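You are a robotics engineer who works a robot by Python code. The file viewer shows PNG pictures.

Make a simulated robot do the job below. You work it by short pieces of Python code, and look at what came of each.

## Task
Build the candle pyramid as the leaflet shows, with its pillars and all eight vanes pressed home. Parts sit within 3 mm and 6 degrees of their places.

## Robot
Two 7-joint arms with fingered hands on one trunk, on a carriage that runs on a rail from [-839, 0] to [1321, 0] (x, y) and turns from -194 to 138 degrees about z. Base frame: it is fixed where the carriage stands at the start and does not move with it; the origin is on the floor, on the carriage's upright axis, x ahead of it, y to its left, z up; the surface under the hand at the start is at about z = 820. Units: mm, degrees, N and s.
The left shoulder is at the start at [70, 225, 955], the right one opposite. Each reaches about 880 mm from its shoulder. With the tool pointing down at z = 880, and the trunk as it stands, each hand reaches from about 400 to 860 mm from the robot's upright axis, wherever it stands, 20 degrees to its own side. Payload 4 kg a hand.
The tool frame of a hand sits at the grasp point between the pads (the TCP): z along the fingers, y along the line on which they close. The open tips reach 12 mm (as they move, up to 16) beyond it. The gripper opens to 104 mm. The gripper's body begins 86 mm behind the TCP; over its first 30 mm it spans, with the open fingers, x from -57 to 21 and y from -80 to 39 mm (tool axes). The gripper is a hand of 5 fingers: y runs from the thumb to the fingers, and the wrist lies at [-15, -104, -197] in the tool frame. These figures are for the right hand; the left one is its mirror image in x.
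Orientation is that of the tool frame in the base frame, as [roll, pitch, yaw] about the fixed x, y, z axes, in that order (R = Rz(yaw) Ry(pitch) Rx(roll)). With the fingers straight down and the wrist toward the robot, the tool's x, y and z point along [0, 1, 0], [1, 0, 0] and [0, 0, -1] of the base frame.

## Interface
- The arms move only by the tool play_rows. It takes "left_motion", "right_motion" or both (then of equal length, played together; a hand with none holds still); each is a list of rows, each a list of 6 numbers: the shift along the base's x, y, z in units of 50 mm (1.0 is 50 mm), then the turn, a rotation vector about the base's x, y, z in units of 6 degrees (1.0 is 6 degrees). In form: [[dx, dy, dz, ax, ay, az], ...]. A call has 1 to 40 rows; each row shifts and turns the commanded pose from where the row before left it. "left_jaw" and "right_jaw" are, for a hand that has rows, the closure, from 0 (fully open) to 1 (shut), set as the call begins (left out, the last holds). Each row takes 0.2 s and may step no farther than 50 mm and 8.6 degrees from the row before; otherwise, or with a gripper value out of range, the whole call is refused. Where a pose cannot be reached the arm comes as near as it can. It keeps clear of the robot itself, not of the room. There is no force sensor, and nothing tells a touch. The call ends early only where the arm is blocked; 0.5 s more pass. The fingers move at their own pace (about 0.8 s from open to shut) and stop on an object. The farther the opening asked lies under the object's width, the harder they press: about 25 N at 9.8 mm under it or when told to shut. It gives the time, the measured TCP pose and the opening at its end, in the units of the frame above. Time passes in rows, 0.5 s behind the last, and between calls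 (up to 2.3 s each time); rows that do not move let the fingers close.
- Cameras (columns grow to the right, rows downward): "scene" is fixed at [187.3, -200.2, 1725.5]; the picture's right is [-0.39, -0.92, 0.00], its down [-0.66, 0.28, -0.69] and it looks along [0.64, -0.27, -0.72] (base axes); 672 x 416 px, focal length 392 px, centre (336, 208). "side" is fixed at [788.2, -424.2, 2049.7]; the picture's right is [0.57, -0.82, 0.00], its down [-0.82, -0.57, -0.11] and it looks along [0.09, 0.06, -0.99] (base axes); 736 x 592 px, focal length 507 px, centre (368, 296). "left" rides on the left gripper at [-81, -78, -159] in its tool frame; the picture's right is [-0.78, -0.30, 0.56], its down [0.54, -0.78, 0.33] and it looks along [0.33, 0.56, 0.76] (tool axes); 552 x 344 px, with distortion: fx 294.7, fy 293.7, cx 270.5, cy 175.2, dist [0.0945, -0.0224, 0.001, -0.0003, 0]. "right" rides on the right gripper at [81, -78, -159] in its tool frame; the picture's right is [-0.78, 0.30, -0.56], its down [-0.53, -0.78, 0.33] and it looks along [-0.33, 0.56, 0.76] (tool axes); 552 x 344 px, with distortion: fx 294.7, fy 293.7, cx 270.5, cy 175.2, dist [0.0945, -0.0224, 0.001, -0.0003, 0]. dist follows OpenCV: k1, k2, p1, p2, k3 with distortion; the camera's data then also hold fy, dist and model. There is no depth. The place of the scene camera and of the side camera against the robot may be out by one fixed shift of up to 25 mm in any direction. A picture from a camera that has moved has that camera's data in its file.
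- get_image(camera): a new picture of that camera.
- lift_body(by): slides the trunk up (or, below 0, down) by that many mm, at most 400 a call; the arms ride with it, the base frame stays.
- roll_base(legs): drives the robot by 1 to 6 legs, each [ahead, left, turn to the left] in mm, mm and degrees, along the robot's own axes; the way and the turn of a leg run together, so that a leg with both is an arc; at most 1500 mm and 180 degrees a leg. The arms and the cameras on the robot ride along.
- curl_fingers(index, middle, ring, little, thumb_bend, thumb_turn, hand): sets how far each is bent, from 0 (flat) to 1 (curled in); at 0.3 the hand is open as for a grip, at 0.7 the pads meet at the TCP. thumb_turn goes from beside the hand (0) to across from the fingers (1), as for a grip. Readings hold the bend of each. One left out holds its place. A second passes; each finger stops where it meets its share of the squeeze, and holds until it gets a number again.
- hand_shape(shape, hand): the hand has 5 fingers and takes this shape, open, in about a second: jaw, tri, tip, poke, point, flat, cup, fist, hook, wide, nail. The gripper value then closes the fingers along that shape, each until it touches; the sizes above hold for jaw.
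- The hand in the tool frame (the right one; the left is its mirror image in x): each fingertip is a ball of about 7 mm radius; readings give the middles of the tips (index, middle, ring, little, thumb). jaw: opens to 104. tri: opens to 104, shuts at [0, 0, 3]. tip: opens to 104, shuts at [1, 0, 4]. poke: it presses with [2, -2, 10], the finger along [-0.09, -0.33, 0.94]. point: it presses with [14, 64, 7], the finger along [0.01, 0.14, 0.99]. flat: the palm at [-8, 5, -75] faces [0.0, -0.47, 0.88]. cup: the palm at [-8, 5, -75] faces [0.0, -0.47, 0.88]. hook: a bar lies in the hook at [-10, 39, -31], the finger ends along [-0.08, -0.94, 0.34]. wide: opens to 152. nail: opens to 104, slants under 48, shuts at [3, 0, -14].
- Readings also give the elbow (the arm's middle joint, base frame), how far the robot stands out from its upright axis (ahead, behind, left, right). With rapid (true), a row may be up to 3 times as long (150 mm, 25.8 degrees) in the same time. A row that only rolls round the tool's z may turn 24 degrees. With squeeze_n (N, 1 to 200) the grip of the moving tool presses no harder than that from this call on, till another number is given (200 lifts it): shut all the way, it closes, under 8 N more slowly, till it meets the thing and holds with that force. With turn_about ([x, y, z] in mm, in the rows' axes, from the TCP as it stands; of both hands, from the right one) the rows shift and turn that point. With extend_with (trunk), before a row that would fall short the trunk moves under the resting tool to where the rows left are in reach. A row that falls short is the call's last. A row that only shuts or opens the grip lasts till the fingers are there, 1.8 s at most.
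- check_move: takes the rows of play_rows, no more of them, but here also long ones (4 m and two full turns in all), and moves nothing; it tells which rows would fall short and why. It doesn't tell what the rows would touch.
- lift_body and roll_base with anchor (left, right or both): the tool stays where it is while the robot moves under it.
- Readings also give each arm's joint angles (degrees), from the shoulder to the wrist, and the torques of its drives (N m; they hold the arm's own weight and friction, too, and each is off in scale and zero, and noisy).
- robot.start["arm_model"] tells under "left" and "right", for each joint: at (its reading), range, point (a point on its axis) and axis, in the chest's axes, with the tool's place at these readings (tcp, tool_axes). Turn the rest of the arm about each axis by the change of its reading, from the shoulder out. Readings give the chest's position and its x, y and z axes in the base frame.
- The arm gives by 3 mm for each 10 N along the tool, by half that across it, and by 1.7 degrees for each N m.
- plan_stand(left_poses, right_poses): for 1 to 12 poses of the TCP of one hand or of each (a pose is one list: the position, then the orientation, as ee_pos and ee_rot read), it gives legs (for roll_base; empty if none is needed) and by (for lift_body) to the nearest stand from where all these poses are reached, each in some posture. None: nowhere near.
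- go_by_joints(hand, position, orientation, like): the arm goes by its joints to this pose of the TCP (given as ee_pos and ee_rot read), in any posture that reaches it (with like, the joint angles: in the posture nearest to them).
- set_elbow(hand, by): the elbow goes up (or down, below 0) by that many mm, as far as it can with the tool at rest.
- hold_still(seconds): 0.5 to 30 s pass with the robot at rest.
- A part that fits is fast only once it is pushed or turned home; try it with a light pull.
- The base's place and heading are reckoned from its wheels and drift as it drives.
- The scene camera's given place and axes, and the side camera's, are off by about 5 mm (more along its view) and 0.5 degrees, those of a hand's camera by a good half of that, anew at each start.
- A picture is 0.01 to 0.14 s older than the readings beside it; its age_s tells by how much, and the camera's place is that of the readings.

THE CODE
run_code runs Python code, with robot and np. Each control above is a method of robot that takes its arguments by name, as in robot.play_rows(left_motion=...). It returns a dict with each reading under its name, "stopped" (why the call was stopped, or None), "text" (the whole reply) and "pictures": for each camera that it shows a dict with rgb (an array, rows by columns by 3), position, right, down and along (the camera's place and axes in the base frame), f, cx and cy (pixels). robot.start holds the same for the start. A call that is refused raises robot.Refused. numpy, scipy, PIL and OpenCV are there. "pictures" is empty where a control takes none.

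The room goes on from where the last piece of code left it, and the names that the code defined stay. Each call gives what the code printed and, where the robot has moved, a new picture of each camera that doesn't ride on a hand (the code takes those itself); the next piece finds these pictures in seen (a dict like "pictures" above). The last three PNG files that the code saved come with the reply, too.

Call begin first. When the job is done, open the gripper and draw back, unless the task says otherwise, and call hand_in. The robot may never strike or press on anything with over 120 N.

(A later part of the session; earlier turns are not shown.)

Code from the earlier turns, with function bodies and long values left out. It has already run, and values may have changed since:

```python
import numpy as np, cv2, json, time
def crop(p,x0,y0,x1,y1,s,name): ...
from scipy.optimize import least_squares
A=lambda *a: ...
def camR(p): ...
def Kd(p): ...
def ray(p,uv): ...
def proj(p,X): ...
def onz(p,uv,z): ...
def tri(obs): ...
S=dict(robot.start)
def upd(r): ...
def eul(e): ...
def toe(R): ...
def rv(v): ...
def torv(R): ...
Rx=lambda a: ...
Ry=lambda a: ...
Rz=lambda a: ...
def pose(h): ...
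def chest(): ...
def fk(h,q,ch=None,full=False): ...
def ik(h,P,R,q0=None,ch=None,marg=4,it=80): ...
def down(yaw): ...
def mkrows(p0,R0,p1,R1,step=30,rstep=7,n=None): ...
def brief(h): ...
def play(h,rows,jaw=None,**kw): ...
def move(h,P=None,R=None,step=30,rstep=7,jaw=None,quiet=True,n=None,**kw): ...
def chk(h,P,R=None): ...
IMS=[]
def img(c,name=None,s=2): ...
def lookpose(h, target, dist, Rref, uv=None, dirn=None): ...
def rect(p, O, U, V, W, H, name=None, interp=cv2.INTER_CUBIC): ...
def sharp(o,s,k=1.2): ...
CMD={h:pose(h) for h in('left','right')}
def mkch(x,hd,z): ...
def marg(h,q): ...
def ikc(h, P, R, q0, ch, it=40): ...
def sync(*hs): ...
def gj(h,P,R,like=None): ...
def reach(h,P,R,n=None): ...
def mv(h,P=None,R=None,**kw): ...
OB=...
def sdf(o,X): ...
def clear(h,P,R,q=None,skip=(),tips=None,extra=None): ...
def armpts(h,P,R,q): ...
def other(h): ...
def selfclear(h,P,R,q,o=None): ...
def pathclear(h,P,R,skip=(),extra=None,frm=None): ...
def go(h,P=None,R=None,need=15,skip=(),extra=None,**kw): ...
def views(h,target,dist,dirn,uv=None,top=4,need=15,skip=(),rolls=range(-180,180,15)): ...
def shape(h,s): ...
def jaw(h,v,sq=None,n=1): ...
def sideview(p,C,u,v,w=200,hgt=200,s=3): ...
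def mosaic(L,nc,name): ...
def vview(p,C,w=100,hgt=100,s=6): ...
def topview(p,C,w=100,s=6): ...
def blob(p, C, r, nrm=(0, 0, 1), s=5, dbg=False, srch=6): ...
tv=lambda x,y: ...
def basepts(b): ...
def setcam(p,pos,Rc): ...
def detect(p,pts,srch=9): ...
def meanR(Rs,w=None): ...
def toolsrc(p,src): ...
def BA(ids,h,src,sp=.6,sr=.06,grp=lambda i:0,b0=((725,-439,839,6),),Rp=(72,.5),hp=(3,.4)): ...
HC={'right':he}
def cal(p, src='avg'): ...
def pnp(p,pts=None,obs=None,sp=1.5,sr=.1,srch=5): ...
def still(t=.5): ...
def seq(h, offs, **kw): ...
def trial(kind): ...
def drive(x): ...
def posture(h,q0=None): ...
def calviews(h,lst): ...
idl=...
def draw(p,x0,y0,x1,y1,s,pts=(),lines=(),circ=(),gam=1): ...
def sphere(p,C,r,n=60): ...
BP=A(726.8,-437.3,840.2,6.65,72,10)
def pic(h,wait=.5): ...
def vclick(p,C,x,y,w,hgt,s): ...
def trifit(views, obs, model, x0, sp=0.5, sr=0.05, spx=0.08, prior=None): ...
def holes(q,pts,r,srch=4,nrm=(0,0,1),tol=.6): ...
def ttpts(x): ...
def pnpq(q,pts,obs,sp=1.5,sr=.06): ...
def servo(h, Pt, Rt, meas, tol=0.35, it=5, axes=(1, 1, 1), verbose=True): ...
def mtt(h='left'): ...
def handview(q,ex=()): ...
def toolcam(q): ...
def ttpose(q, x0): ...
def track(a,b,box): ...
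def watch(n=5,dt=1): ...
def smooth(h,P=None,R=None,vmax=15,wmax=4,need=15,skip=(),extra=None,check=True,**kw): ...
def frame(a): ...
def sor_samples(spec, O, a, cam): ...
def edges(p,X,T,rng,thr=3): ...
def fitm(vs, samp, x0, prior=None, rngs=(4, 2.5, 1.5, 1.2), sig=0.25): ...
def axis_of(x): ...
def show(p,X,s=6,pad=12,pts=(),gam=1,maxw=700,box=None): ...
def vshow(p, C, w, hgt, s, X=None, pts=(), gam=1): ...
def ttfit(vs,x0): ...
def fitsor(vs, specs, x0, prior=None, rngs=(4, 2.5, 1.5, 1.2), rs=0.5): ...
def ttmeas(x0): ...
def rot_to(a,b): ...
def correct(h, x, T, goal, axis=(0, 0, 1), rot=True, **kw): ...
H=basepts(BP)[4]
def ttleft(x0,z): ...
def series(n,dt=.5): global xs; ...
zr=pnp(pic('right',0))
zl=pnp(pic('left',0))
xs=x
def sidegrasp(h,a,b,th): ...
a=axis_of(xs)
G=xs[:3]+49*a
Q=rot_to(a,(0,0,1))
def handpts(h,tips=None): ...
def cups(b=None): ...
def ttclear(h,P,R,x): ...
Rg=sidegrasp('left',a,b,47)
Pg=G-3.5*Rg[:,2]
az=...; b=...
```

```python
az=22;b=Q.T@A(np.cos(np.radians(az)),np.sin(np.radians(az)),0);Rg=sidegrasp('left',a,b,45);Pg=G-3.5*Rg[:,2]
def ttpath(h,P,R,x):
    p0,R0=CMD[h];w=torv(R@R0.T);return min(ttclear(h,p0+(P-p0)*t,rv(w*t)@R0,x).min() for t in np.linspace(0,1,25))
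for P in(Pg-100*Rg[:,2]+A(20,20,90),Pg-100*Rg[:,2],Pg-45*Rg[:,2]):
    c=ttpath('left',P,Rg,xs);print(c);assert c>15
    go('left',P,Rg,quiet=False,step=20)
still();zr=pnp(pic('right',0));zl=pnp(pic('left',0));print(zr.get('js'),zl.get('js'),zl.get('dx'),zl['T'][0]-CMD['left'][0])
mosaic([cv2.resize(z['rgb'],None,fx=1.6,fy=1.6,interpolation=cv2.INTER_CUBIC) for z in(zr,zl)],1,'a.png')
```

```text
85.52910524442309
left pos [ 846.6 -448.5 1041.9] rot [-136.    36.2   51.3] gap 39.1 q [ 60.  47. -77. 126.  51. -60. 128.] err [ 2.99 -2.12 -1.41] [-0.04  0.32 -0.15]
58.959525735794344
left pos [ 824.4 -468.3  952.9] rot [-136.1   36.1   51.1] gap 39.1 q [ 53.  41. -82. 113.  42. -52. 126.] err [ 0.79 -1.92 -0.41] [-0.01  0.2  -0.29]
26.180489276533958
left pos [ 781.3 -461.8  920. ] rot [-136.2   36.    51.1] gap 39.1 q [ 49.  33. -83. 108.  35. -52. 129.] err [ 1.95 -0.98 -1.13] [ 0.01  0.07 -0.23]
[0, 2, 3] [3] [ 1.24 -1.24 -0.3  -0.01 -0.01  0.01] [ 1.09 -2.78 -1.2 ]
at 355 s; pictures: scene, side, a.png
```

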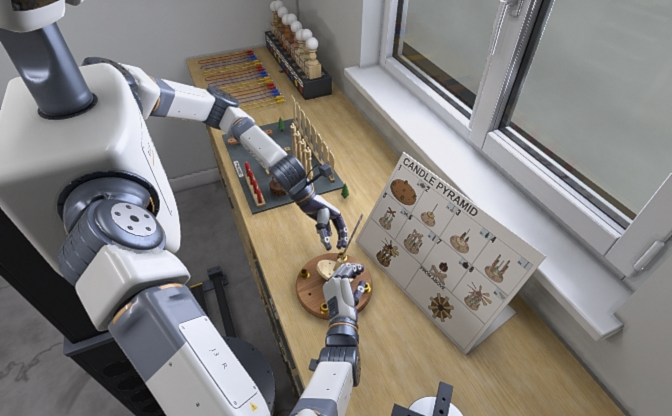

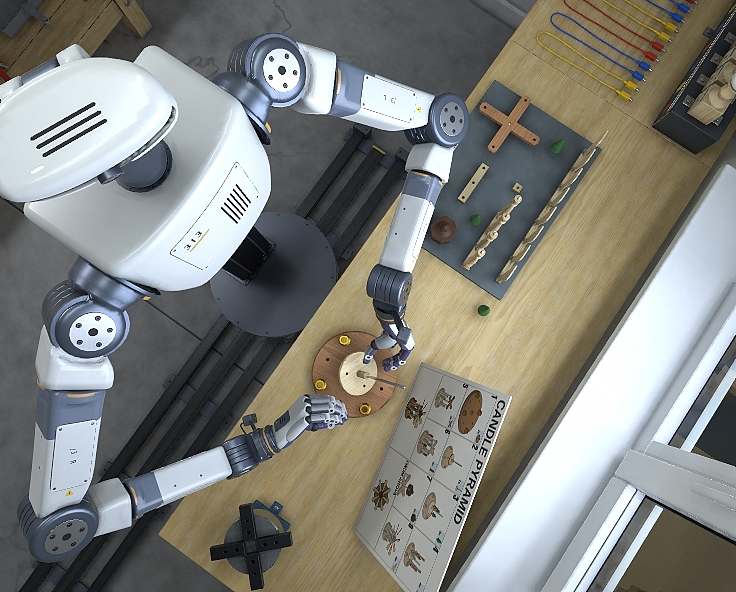

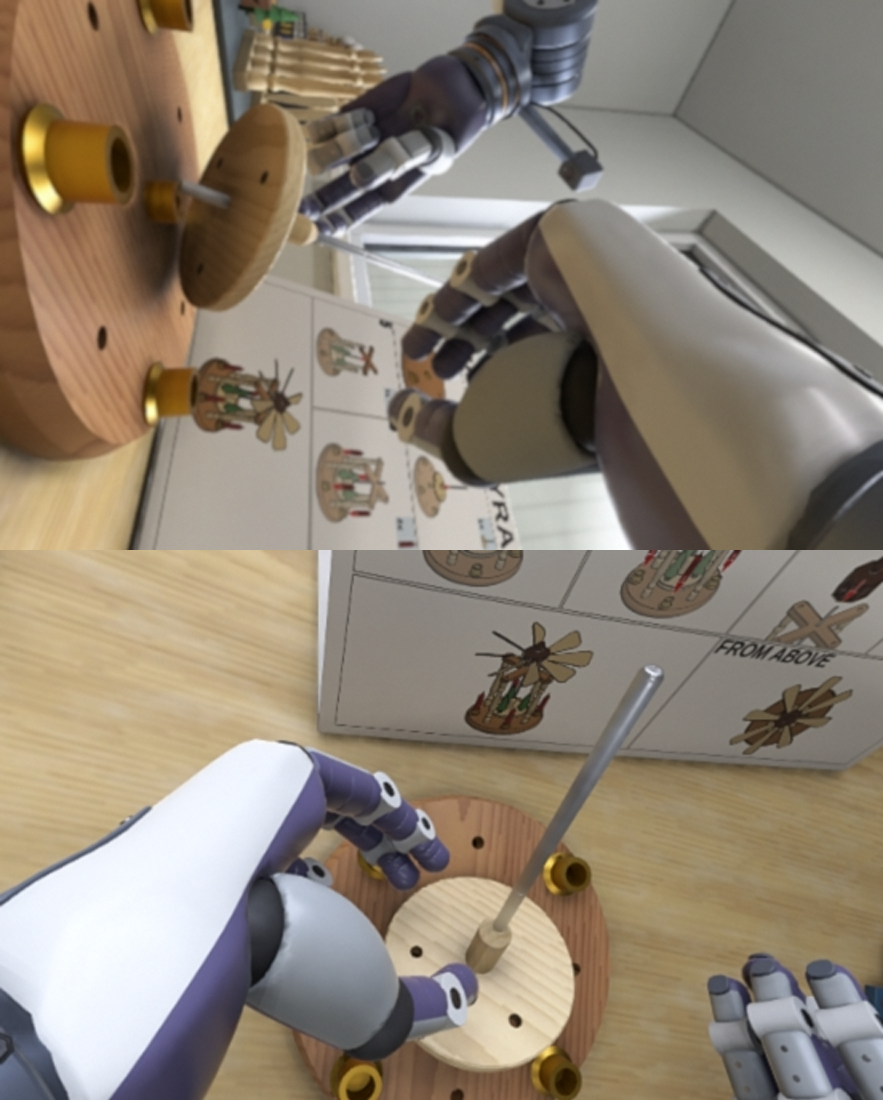

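```python
SPL=[('c',28,50,60,300,30),('s',70,190,3,3,24),('s',34,56,8,8,6)]
def mrel(h,spec,xref,rngs=(5,3,2,1.5),sig=.2):
    # hand pose relative to a turned part whose pose xref is taken as known
    q=pic(h);x,i,Xs=fitsor([q],[spec],xref,lambda x:(x[3:5]-xref[3:5])/sig,rngs=rngs,rs=.2)
    z=dict(q);z['T']=(q['T'][0]+xref[:3]-x[:3],q['T'][1]);z['n']=i['inl'];z['X']=Xs[0];z['q']=q;z['x']=x;return z
m=lambda:mrel('left',SPL,xs)
z=servo('left',Pg-45*Rg[:,2],Rg,m,tol=.8,it=3)
smooth('left',CMD['left'][0]+30*Rg[:,2],check=False,vmax=8)
z=servo('left',Pg-15*Rg[:,2],Rg,m,tol=.8,it=3)
smooth('left',CMD['left'][0]+15*Rg[:,2],check=False,vmax=5)
z=servo('left',Pg,Rg,m,tol=.6,it=3)
zr=pnp(pic('right',0))
mosaic([show(z['q'],z['X']),vshow(zr,(727,-437,900),140,120,5)],2,'a.png')
```

```text
servo 0 [-1.94  2.52 -0.84] [-0.01 -0.28  0.2 ] 0.93
servo 1 [ 0.12  0.61 -1.22] [ 0.18  0.25 -0.22] 0.89
servo 2 [ 0.01 -0.43  0.91] [-0.01 -0.27  0.22] 0.93
servo 0 [-0.29  0.13  0.72] [-0.01 -0.24  0.2 ] 0.89
servo 0 [ 0.54 -0.11  0.98] [ 0.02 -0.25  0.22] 0.84
left pos [ 743.5 -457.2  893.7] rot [-136.5   36.    51.4] gap 39.1 q [ 46.  26. -84. 103.  29. -53. 132.] err [ 1.64 -3.95 -0.04] [-0.33  0.17  0.04]
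servo 1 [-0.48  0.4   0.23] [ 0.1   0.17 -0.24] 0.8
left pos [ 743.4 -454.8  892.3] rot [-136.1   36.    51.2] gap 39.1 q [ 46.  26. -84. 103.  30. -52. 132.] err [ 1.93 -1.87 -1.63] [-0.23  0.26 -0.14]
servo 2 [ 0.19 -0.2  -0.29] [ 0.06 -0.27  0.2 ] 0.83
at 364 s; pictures: scene, side, a.png
```

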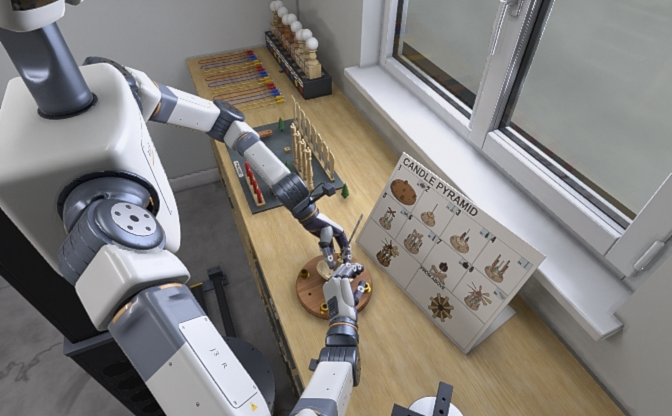

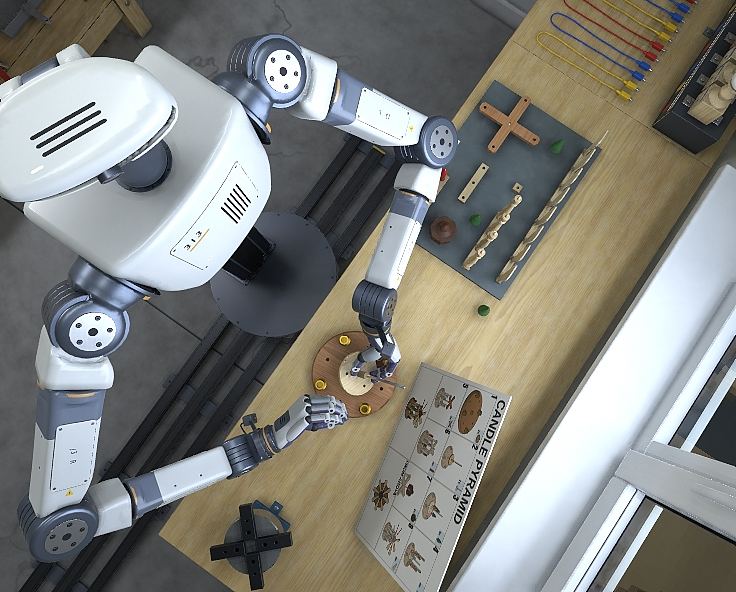

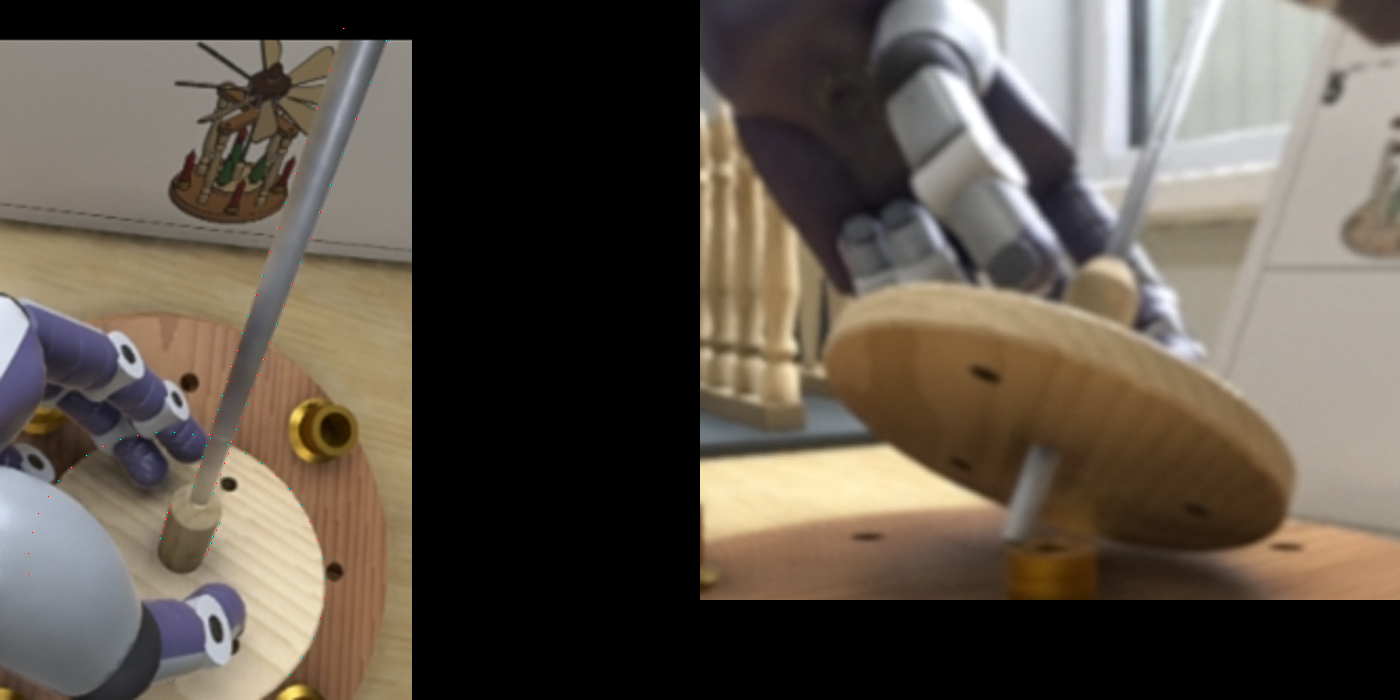

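```python
def intool(x,T):
    a=T[1].T@axis_of(x);return np.r_[T[1].T@(x[:3]-T[0]),a]
def fromtool(y,T):
    a=T[1]@y[3:];return np.r_[T[0]+T[1]@y[:3],100*a[:2]/a[2]]
yt=intool(xs,z['T']);print(yt)
def held(h,spec,y,wait=.5,rngs=(6,4,2.5,1.5)):
    q=pic(h,wait);x,i,Xs=fitsor([q],[spec],fromtool(y,q['T']),rngs=rngs,rs=.2);y=intool(x,q['T'])
    print(round(S['time'],1),y[:3],(y[3:]*100).round(1),i['inl'],S[h+'_finger_gap'],q['tips'][[0,1,4]].ravel());return y,q,Xs[0]
jaw('left',.8,sq=12);yt,q,X=held('left',SPL,yt)
jaw('left',1,sq=12);yt,q,X=held('left',SPL,yt,1)
a_=show(q,X)
smooth('left',CMD['left'][0]+A(0,0,10),check=False,vmax=3)
for k in range(7): yt,q,X=held('left',SPL,yt,1)
mosaic([a_,show(q,X)],2,'a.png')
```

```text
[34.86  0.43 38.08 -0.71 -0.   -0.71]
365.2 [34.91  0.6  38.16] [-70.   -1.3 -71.4] 0.82 20.7 [ -8.3  17.6   3.8   8.1  16.8   3.5   0.3 -17.9   3.1]
367.6 [30.95 -0.07 33.41] [-71.5   1.6 -69.9] 0.38 9.5 [ -8.6  10.8   4.    9.8  11.7   4.1  -0.3 -13.    2.4]
370.3 [29.92 -1.27 32.64] [-71.    4.2 -70.3] 0.38 8.9 [ -8.6  10.8   4.    8.9  10.4   2.7  -1.4 -12.9   2.5]
371.3 [30.55 -0.98 34.84] [-69.7   3.8 -71.6] 0.37 8.9 [ -8.6  10.8   4.    8.9  10.4   2.7  -1.4 -12.9   2.5]
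372.3 [31.09  0.43 38.38] [-66.4   0.1 -74.7] 0.4 8.8 [ -8.6  10.8   4.    9.1  11.    3.4   0.1 -13.1   3.2]
373.3 [31.49  0.65 40.14] [-65.    0.1 -76. ] 0.71 8.8 [ -8.6  10.8   4.    9.1  11.    3.4   0.1 -13.1   3.2]
374.3 [31.59  0.78 40.49] [-64.8  -0.3 -76.2] 0.76 8.8 [ -8.6  10.8   4.    9.1  11.    3.4   0.1 -13.1   3.2]
375.3 [31.51  0.69 40.25] [-64.9  -0.  -76.1] 0.71 8.8 [ -8.6  10.8   4.    9.1  11.    3.4   0.1 -13.1   3.2]
376.3 [31.53  0.74 40.3 ] [-64.8  -0.3 -76.2] 0.76 8.8 [ -8.6  10.8   4.    9.1  11.    3.4   0.1 -13.1   3.2]
at 376 s; pictures: scene, side, a.png
```

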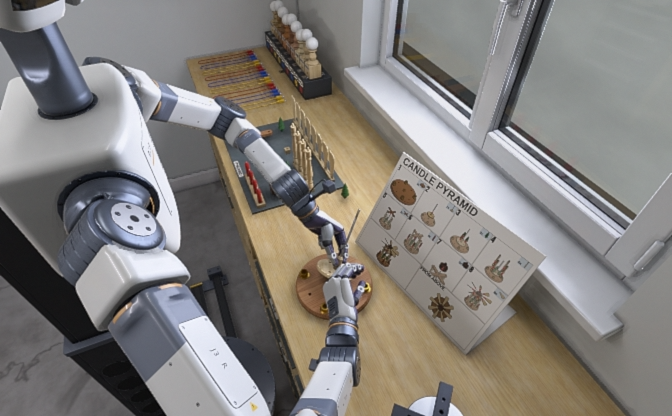

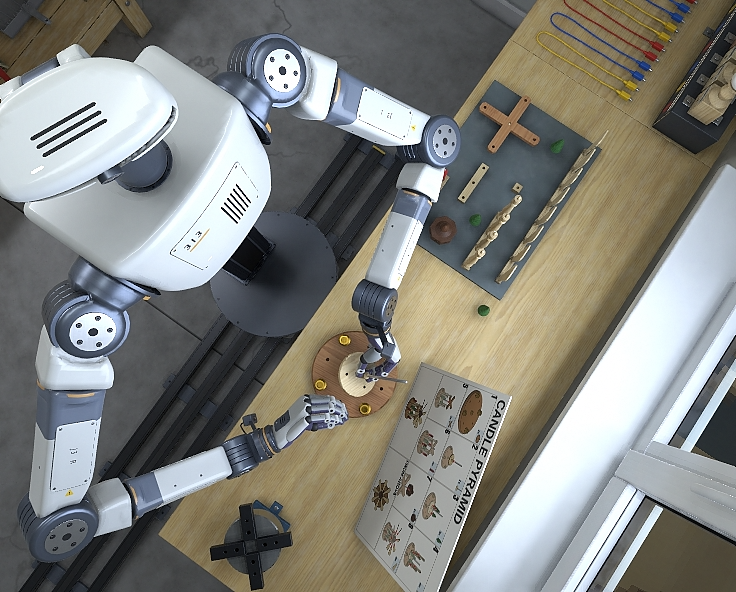

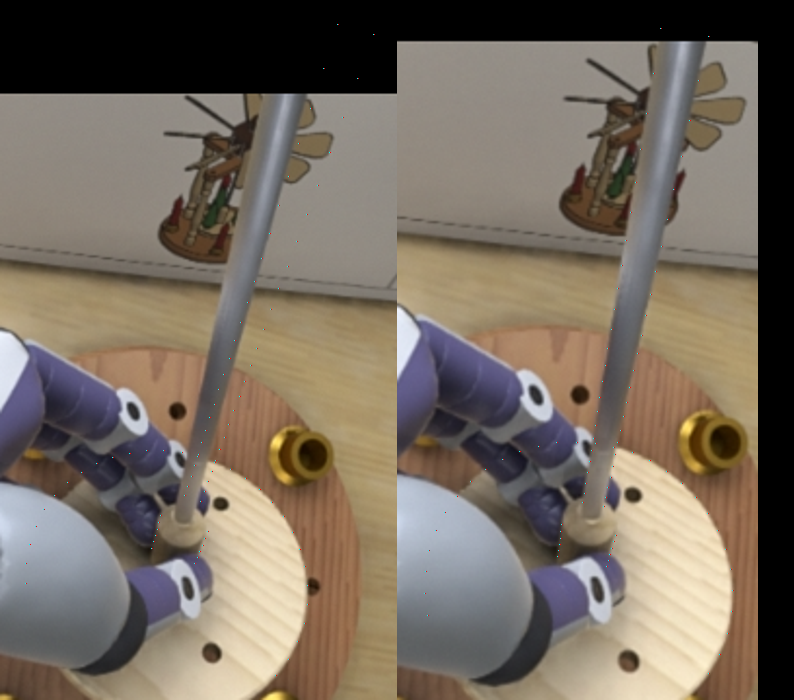

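```python
T=(q['T'][0]+A(1,-1.3,0),q['T'][1]);x=fromtool(yt,T);print(x)
smooth('left',CMD['left'][0]+A(0,0,12),check=False,vmax=3);T=(T[0]+A(0,0,12),T[1]);x=fromtool(yt,T)
Q=rot_to(axis_of(x),(0,0,1));Pn=H+A(0,0,20)+Q@(T[0]-x[:3]);print(pathclear('left',Pn,Q@CMD['left'][1]))
smooth('left',CMD['left'][0]+Pn-T[0],Q@CMD['left'][1],vmax=4,wmax=2.5,need=8)
SPL=[('c',28,50,70,300,30),('s',70,185,3,3,24)]
SPR=[('s',2,11,3,3,10),('s',21.5,26.5,50,50,3),('c',20,50,-60,60,10),('c',28,50,-60,60,10)]
def meas2(y,specs,goal,wait=.5,rngs=(5,3,2,1.5),hold='left',pr=None):
    still(wait);zs={h:pnp(pic(h,0)) for h in('right','left')};x0=fromtool(y,zs[hold]['T'])
    x,i,Xs=fitsor([zs['right'],zs['left']],specs,x0,prior=pr,rngs=rngs,rs=.25)
    print('tip-goal',x[:3]-goal,'lean',x[3:],'inl',i['inl'],'sd',i['sd'][:3],zs['right'].get('js'),zs['left'].get('js'),'gap',S[hold+'_finger_gap'])
    return x,intool(x,zs[hold]['T']),zs['right'],zs['left'],Xs
for k in range(3): x,yt,zr,zl,Xs=meas2(yt,[SPR,SPL],H,rngs=(8,5,3,2,1.5))
mosaic([vshow(zr,(727,-437,890),120,100,6.5,Xs[0],[H]),show(zl,Xs[1])],2,'a.png')
```

```text
[ 728.14 -432.44  860.78   34.29  -59.5 ]
((np.float64(41.4), 'cup3'), np.float64(54.9))
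tip-goal [-3.35  0.28 21.02] lean [3.23 2.28] inl 0.69 sd [0.09 0.08 0.07] [0, 2, 3, 4] [2] gap 9.7
tip-goal [-3.33  0.2  21.04] lean [3.24 2.39] inl 0.68 sd [0.09 0.08 0.07] [0, 2, 3, 4] [2] gap 9.7
tip-goal [-3.24  0.19 21.04] lean [3.23 2.32] inl 0.67 sd [0.09 0.08 0.07] [0, 2, 3, 4] [2] gap 9.7
at 384 s; pictures: scene, side, a.png
```

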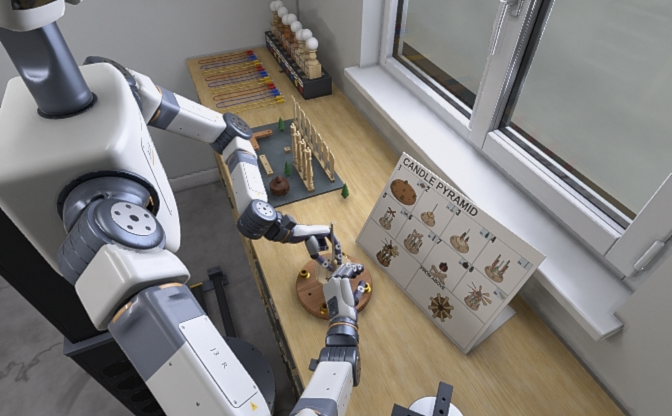

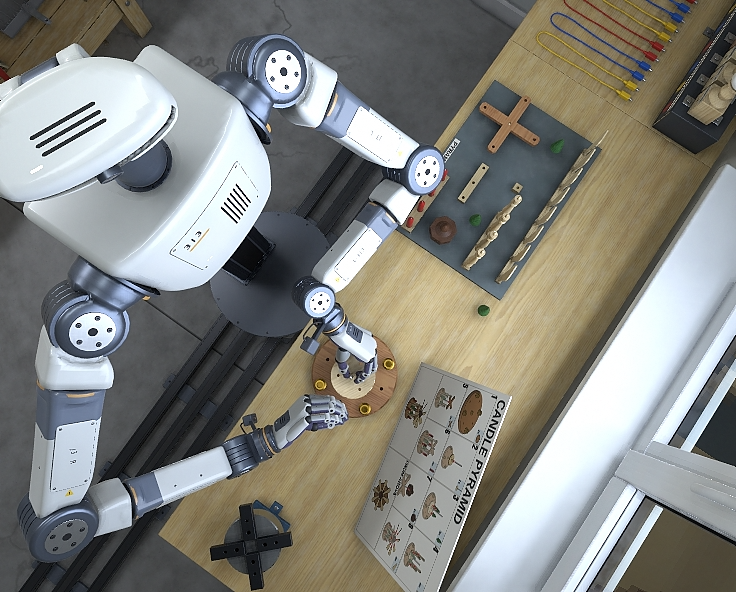

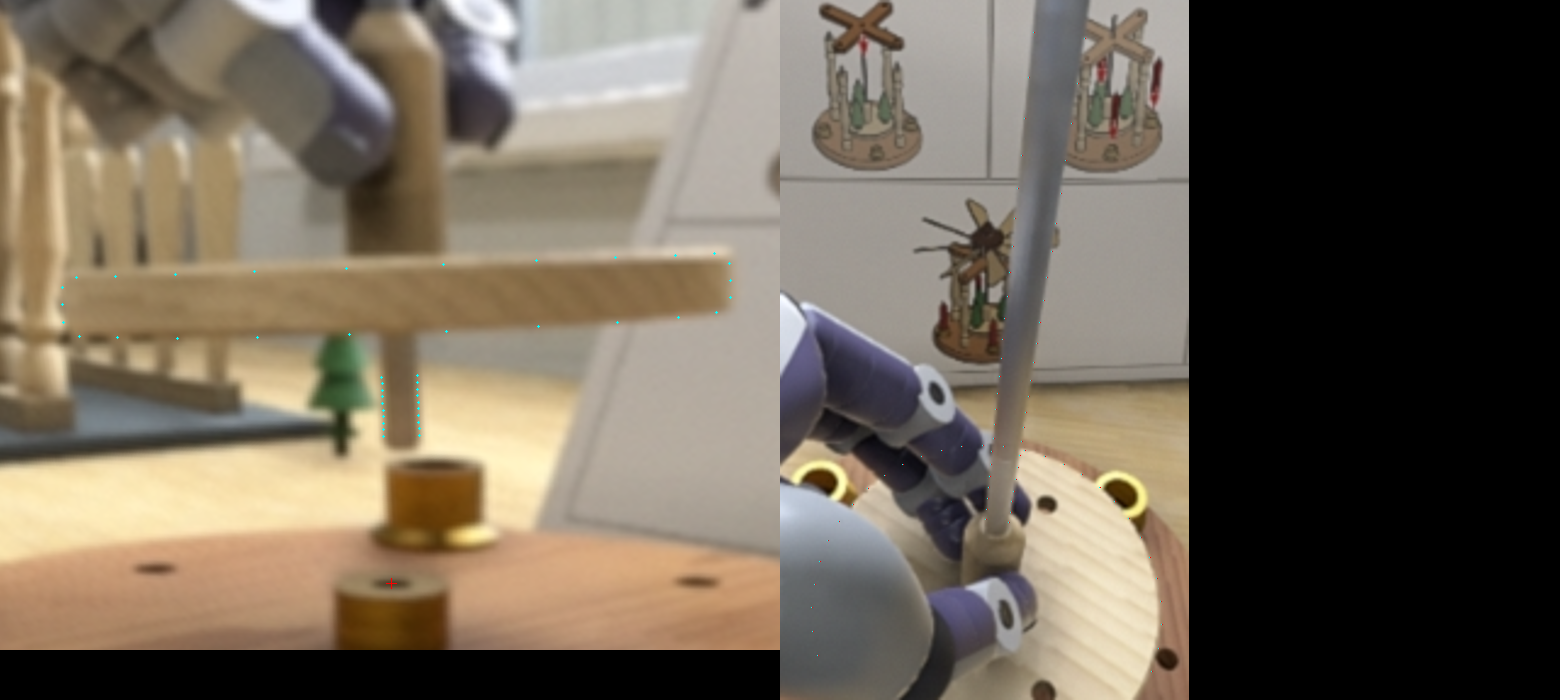

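```python
xs=correct('left',x,zl['T'],H+A(0,0,6),vmax=3)
vsb=[pnp(IMS[i],srch=7) for i in idl+[31,32,33,34,35,36,38]];vsb=[v for v in vsb if v['n']>=4 and v['rms']<.2];print(len(vsb))
def circ(C,r,a0=0,a1=345,n=24):
    t=np.radians(np.linspace(a0,a1,n));return A(C)+r*np.c_[np.cos(t),np.sin(t),0*t],np.c_[-np.sin(t),np.cos(t),0*t]
def cat(L): return np.vstack([a for a,b in L]),np.vstack([b for a,b in L])
def cs(x,k,p):
    a=np.radians(BP[3]+x[0]+np.arange(4)*90);C=np.c_[BP[0]+x[1]*np.cos(a),BP[1]+x[1]*np.sin(a),np.full(4,BP[2]+x[2])]
    return cat([circ(c,x[3]) for c in C])
mosaic([vshow(zr,cups()[1],50,40,10,None,[cups()[1]])],1,'b.png')
for h0 in(17,20):
    xc,i=fitm(vsb,cs,[45,85,h0,7.2],rngs=(4,3,2,1.5));print(xc,i)
mosaic([show(v,cs(xc,0,v)[0]) for v in vsb[1:5:2]],2,'a.png')
```

```text
19
[44.99 83.01 16.04  6.96] {'inl': 0.67, 'sd': array([0.01, 0.01, 0.02, 0.01])}
[44.99 83.01 16.04  6.96] {'inl': 0.67, 'sd': array([0.01, 0.01, 0.02, 0.01])}
at 386 s; pictures: scene, side, b.png, a.png
```

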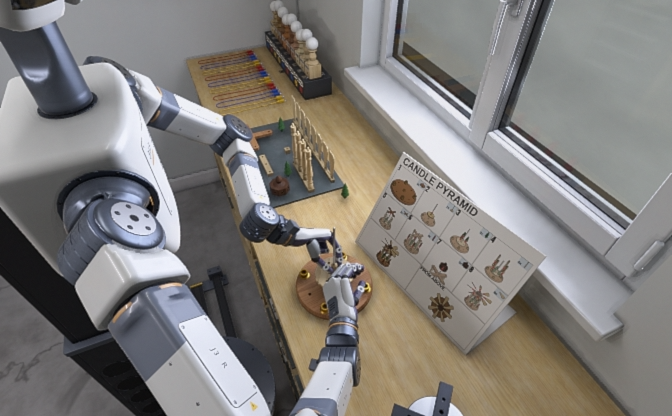

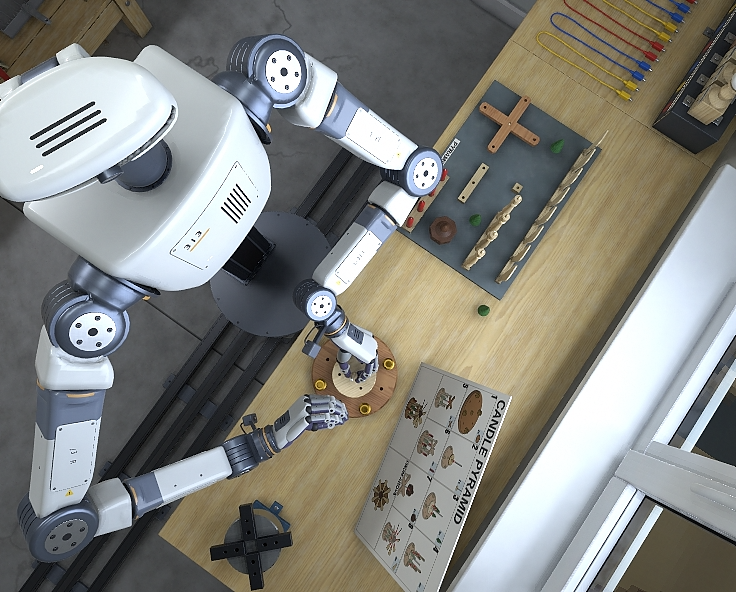

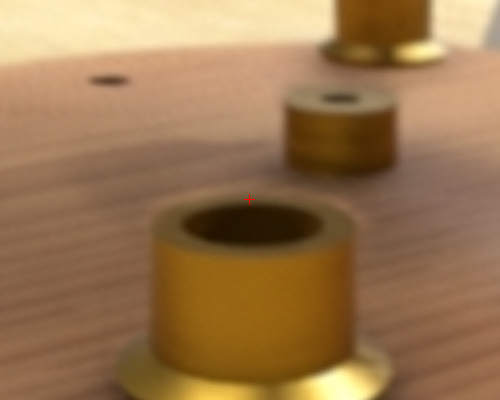

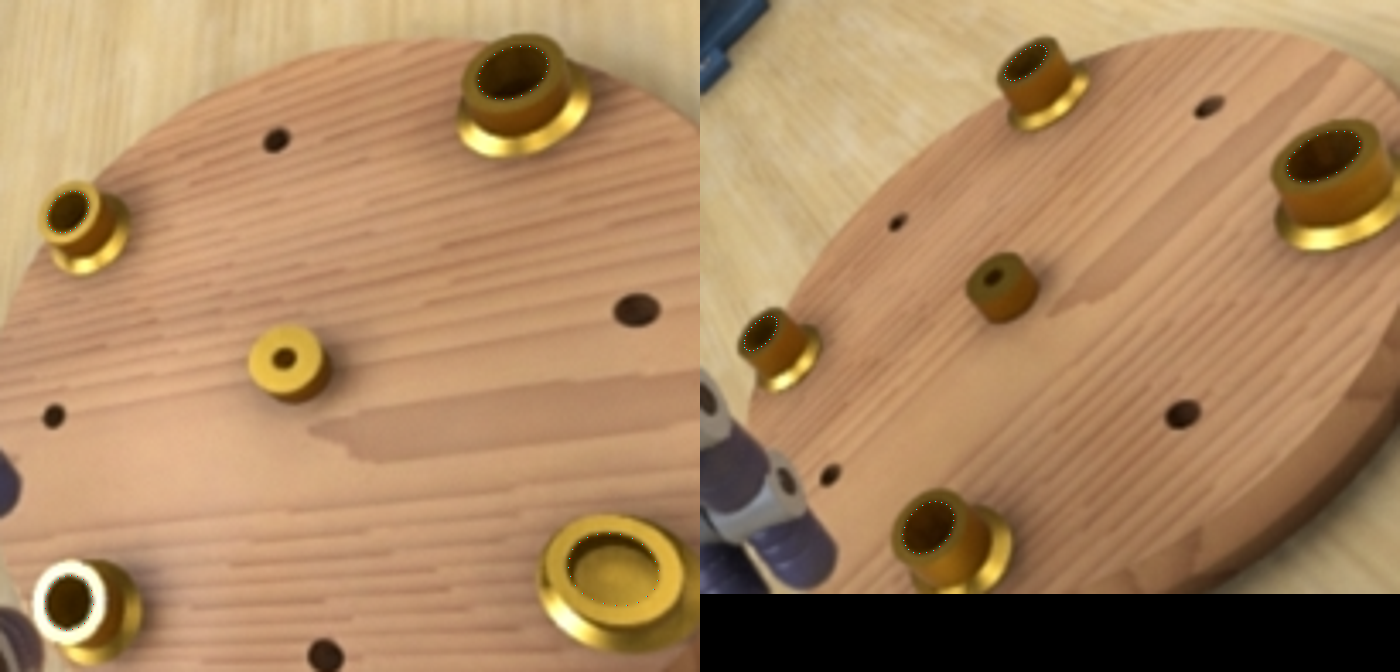

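```python
def cups(b=None):
    b=BP if b is None else b;a=np.radians(b[3]+45+np.arange(4)*90);return np.c_[b[0]+83*np.cos(a),b[1]+83*np.sin(a),np.full(4,b[2]+16)]
def rimS(p,r,b=None,n=40,span=100):
    b=BP if b is None else b;d=p['position']-b[:3];a=np.degrees(np.arctan2(d[1],d[0]))+180;return circ(b[:3],r,a-span,a+span,n)
xr,i=fitm(vsb,lambda x,k,p:rimS(p,x[0]),[100],rngs=(4,3,2,1.5));print(xr,i);RB=xr[0]
def withpose(q,P,R):
    t,Rc=HC[q['cam']];z=setcam(q,P+R@t,R@Rc);z['T']=(P,R);return z
def pnpE(q,sp=1.5,sr=.07,boss=True,rim=True):
    z=pnp(q,sp=sp,sr=sr);q0=cal(q);pts=basepts(BP);obs=detect(z,pts,2) if z['n'] else {};js=list(obs);P,R=q0['T'];x=z.get('dx',np.zeros(6)).copy()
    groups=[circ(c,6.96,0,340,18) for c in cups()]+[circ(c,3.85,0,330,12) for j,c in enumerate(pts[:4]) if j not in obs]+([rimS(z,RB)] if rim else [])
    mk=lambda x:withpose(q,P+x[:3],rv(x[3:])@R)
    for rng in(3,2,1.2):
        z=mk(x);E=[];used=[]
        for gi,(X,T) in enumerate(groups):
            uv,nn,w=edges(z,X,T,rng,thr=4);r=np.abs(((proj(z,X)-uv)*nn).sum(1));good=(w>0)&(r<rng*.5)
            if good.mean()>(.6 if len(X)<30 else .25): E.append((X,uv,nn,w*good));used.append(gi)
        def f(x):
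            z=mk(x);r=[x[:3]/sp,x[3:]/sr]
            if js:r.append(((proj(z,pts[js])-A([obs[j] for j in js]))/.08).ravel())
            r+=[((proj(z,X)-uv)*nn).sum(1)*w/.35 for X,uv,nn,w in E];return np.concatenate(r)
        s=least_squares(f,x,loss='cauchy',f_scale=1.5);x=s.x
    z=mk(x);z['dx']=x;z['js']=(js,used);z['n']=len(js)+len(used);z['sd']=np.sqrt(np.diag(np.linalg.inv(s.jac.T@s.jac)));return z
for v in vsb[:6]:
    z=pnpE(v);print(z['dx']-v['dx'],z['js'])
def meas2(y,specs,goal,wait=.5,rngs=(5,3,2,1.5),hold='left',pr=None):
    still(wait);zs={h:pnpE(pic(h,0)) for h in('right','left')};x0=fromtool(y,zs[hold]['T'])
    x,i,Xs=fitsor([zs['right'],zs['left']],specs,x0,prior=pr,rngs=rngs,rs=.25)
    print('tip-goal',x[:3]-goal,'lean',x[3:],'inl',i['inl'],'sd',i['sd'][:3],zs['right'].get('js'),zs['left'].get('js'),'gap',S[hold+'_finger_gap'])
    return x,intool(x,zs[hold]['T']),zs['right'],zs['left'],Xs
SPL=[('c',28,50,-120,-200,20),('c',28,50,120,200,1),('c',28,50,30,200,30),('s',70,185,3,3,24)][2:]
SPL=[('c',28,50,-10,195,36),('s',70,185,3,3,24)]
for k in range(2): x,yt,zr,zl,Xs=meas2(yt,[SPR,SPL],H)
mosaic([vshow(zr,(727,-437,875),120,100,6.5,Xs[0],[H]),show(zl,Xs[1],pad=50)],2,'a.png')
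```

```text
[97.83] {'inl': 0.65, 'sd': array([0.02])}
[ 0.21 -1.47  1.96 -0.07  0.1  -0.02] ([0, 1, 2, 3, 4], [0, 1, 2, 3, 4])
[ 0.51 -1.31  1.66 -0.1   0.05 -0.06] ([0, 1, 2, 3, 4], [0, 1, 2, 3, 4])
[-0.03 -0.93  0.78 -0.03  0.09 -0.05] ([0, 1, 2, 3, 4], [0, 1, 2, 3, 4])
[-0.35 -1.67  1.49 -0.04  0.18 -0.04] ([0, 1, 2, 3], [0, 3, 4])
[ 0.38 -1.22  0.62 -0.05  0.15 -0.07] ([0, 1, 2, 3], [0, 1, 3, 4])
[ 1.23 -1.13  1.86 -0.13  0.08 -0.1 ] ([0, 1, 2, 3, 4], [0, 1, 2, 3, 4])
tip-goal [ 0.15 -0.96  6.08] lean [0.02 0.26] inl 0.68 sd [0.09 0.07 0.1 ] ([0, 2, 3], [1, 2, 4, 5]) ([2], [2, 3, 7]) gap 9.7
tip-goal [-0.04 -0.92  6.17] lean [0.08 0.45] inl 0.71 sd [0.09 0.07 0.09] ([0, 2, 3], [1, 2, 4, 5]) ([2], [2, 3, 7]) gap 9.7
at 387 s; pictures: scene, side, a.png
```

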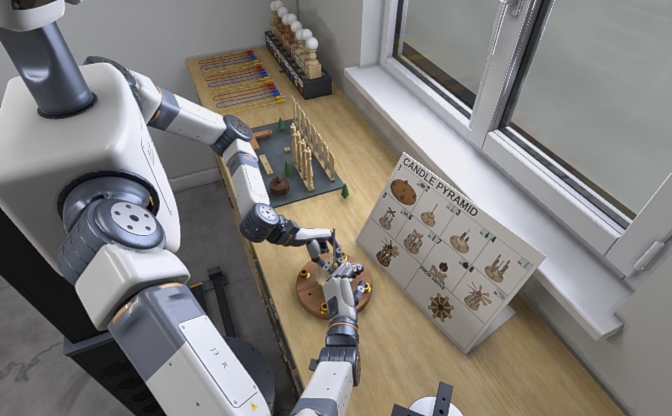

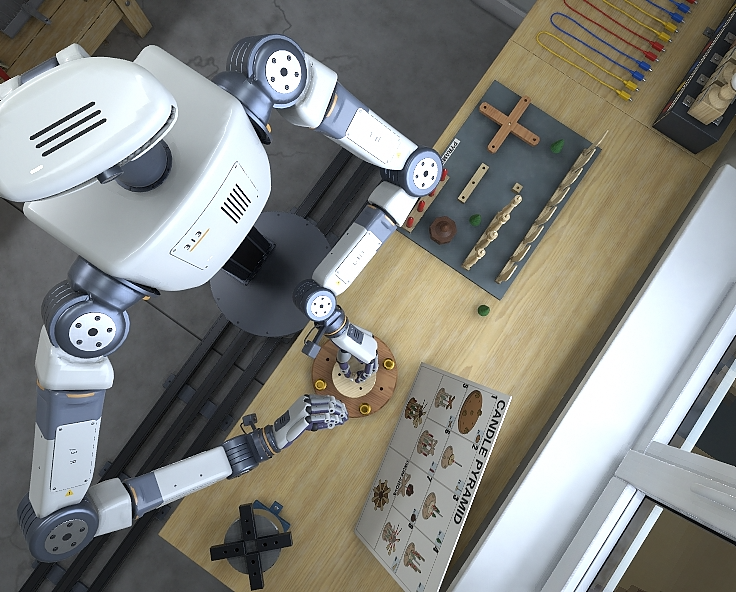

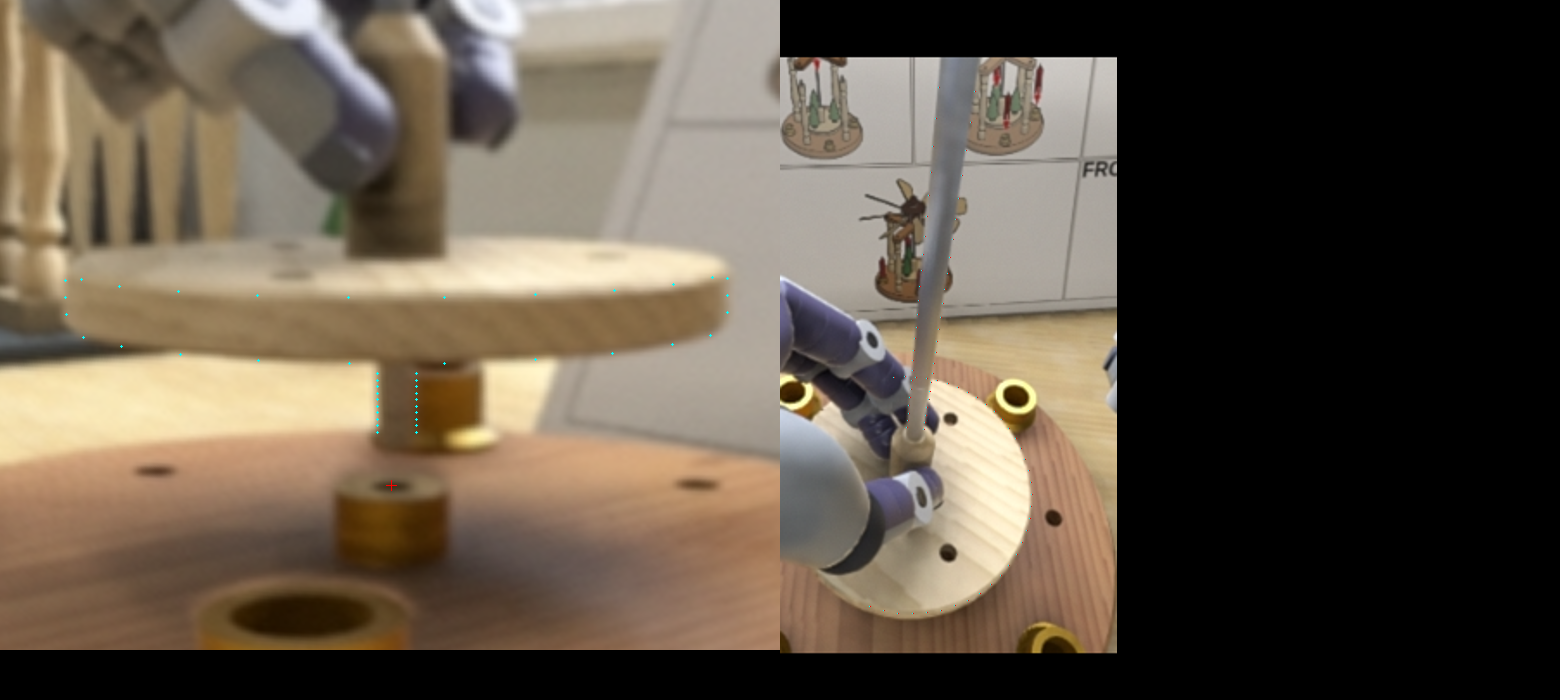

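```python
def cal(p,src='avg'):
    raw=IMS[p['id']];P,R=toolsrc(raw,src);t,Rc=HC[p['cam']];q=setcam({k:v for k,v in raw.items() if k!='cal'},P+R@t,R@Rc);q['T']=(P,R);return q
for v in vsb[:4]+vsb[-3:]:
    z=pnpE(v);print(z['dx'],z['dx']-v['dx'])
x,yt,zr,zl,Xs=meas2(yt,[SPR,SPL],H);print(zr['dx'],zl['dx'],zl['sd'])
def center(y,specs,goal,tol=.3,it=6,hold='left',**kw):
    for k in range(it):
        x,y,zr,zl,Xs=meas2(y,specs,goal,hold=hold,**kw);e=x[:3]-goal
        if (np.linalg.norm(e[:2])<tol and abs(e[2])<1) or k==it-1:break
        T=(zl if hold=='left' else zr)['T'];g=1 if np.linalg.norm(e)>1.2 else .7
        correct(hold,x,T,x[:3]-g*e,rot=np.linalg.norm(x[3:])>1,vmax=3)
    return x,y,zr,zl,Xs
x,yt,zr,zl,Xs=center(yt,[SPR,SPL],H+A(0,0,1.5))
mosaic([vshow(zr,(727,-437,865),70,60,10,Xs[0],[H])],2,'a.png')
```

```text
[ 0.31  0.2  -0.74 -0.01  0.02 -0.04] [ 0.02  0.06 -0.2  -0.02  0.03  0.03]
[-0.76  0.35 -0.09 -0.   -0.   -0.03] [-0.    0.03 -0.02 -0.02  0.    0.  ]
[-0.94 -0.14  0.9  -0.    0.03 -0.02] [ 0.07  0.01  0.   -0.01  0.04  0.01]
[0.01 0.35 0.03 0.04 0.06 0.  ] [-0.01 -0.02 -0.08 -0.    0.04  0.  ]
[ 1.02 -0.74 -0.92 -0.08 -0.04 -0.02] [ 0.13 -0.03  0.01  0.02  0.07 -0.02]
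[ 1.05 -0.61  0.42 -0.02  0.01  0.02] [-0.05  0.11 -0.01 -0.04 -0.02  0.  ]
[ 1.13 -0.18  0.75  0.05 -0.01 -0.01] [-0.17 -0.09  0.07  0.04 -0.    0.01]
tip-goal [-0.09 -0.92  6.23] lean [-0.04  0.45] inl 0.71 sd [0.08 0.07 0.1 ] ([0, 2, 3], [1, 2, 4, 5]) ([2], [2, 3, 7]) gap 9.7
[ 0.94 -0.58  1.15 -0.04 -0.07  0.04] [-0.15  0.26  0.29  0.02  0.01  0.05] [0.13 0.14 0.2  0.07 0.07 0.06]
tip-goal [-0.08 -0.91  4.77] lean [-0.02  0.54] inl 0.69 sd [0.08 0.07 0.1 ] ([0, 2, 3], [1, 2, 4, 5]) ([2], [2, 3, 7]) gap 9.7
tip-goal [ 0.51  0.98 -0.21] lean [-0.03  0.18] inl 0.7 sd [0.09 0.08 0.11] ([0, 2, 3], [1, 2, 4, 5]) ([2], [2, 3, 7]) gap 9.7
tip-goal [-0.06 -0.01 -0.14] lean [0.   0.18] inl 0.68 sd [0.1  0.09 0.09] ([0, 2, 3], [1, 2, 4, 5]) ([2], [2, 3, 7]) gap 9.7
at 391 s; pictures: scene, side, a.png
```

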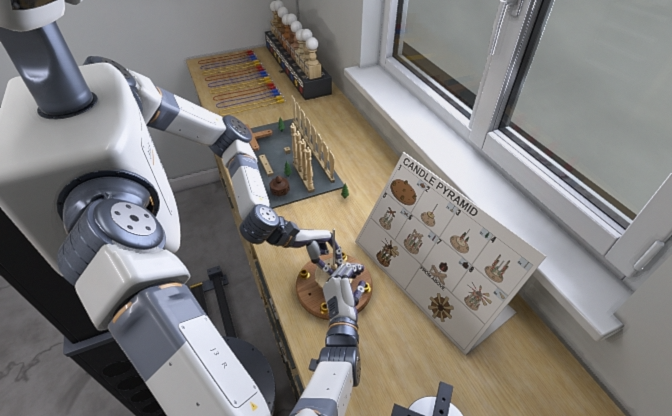

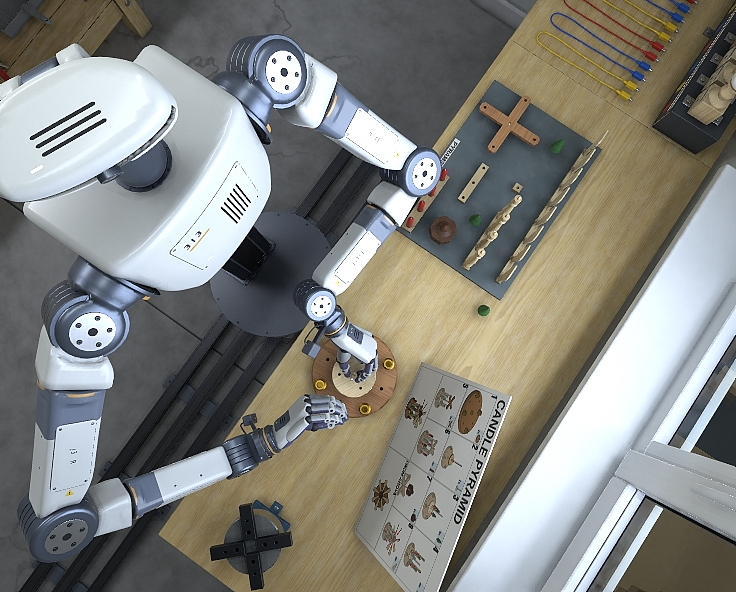

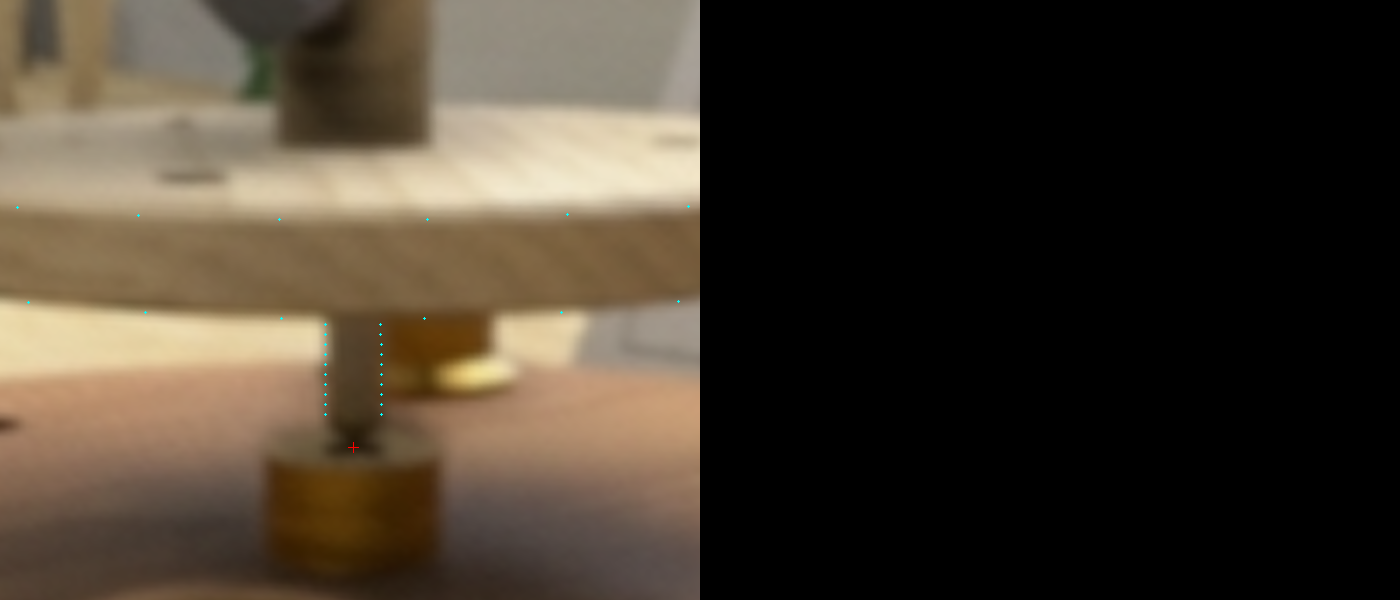

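```python
SPR2=[('s',21.5,26.5,50,50,3),('c',20,50,-60,60,10),('c',28,50,-60,60,10),('c',28,50,120,240,10)]
z0=x[2];dz=0
for d in(4,4,4,3,3,2):
    move('left',CMD['left'][0]+A(0,0,-d),n=3);dz+=d
    x,y2,zr,zl,Xs=meas2(yt,[SPR2,SPL],H);lag=x[2]-(z0-dz);print('  lag',round(lag,2),'slip',y2[:3]-yt[:3])
    if lag>1.5:break
mosaic([vshow(zr,(727,-437,865),120,70,6,Xs[0],[H]),show(zl,Xs[1],pad=50)],2,'a.png')
```

```text
tip-goal [ 0.06  0.52 -2.35] lean [-0.21  1.07] inl 0.59 sd [0.1  0.1  0.08] ([0, 2, 3], [1, 2, 4, 5]) ([2], [2, 3, 7]) gap 9.7
  lag 0.29 slip [-0.34 -0.21 -0.9 ]
tip-goal [-0.11 -0.01 -7.11] lean [0.03 0.47] inl 0.64 sd [0.1  0.09 0.1 ] ([0, 2, 3], [1, 2, 4, 5]) ([2], [2, 3, 7]) gap 9.7
  lag -0.47 slip [-0.14 -0.1  -0.32]
tip-goal [ -0.19  -0.12 -10.68] lean [0.12 0.32] inl 0.68 sd [0.09 0.08 0.08] ([2, 3], [1, 2, 5, 6]) ([2], [2, 7]) gap 9.7
  lag -0.04 slip [-0.18 -0.3  -0.41]
tip-goal [ -0.05   0.48 -13.12] lean [0.61 0.72] inl 0.65 sd [0.1  0.09 0.11] ([2], [1, 2, 5, 6]) ([2], [2, 7]) gap 9.7
  lag 0.52 slip [-0.37 -0.29 -0.14]
left pos [ 728.6 -436.4  884. ] rot [-179.8   38.4   23.3] gap 8.3 q [ 43.  17. -96. 106. -10. -77. 138.] err [ 1.59 -2.62 -0.55] [-0.41  0.08 -0.28]
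tip-goal [ -0.04   0.25 -15.83] lean [-0.1  -0.22] inl 0.62 sd [0.09 0.09 0.13] ([2], [1, 2, 5, 7]) ([2], [2, 7]) gap 8.3
  lag 0.81 slip [-0.76 -0.21 -0.49]
tip-goal [ -0.12   0.12 -16.03] lean [ 0.36 -0.28] inl 0.61 sd [0.09 0.09 0.09] ([2], [1, 2, 5, 7]) ([2], [2, 7]) gap 9.6
  lag 2.61 slip [-1.17  0.15 -0.75]
at 400 s; pictures: scene, side, a.png
```

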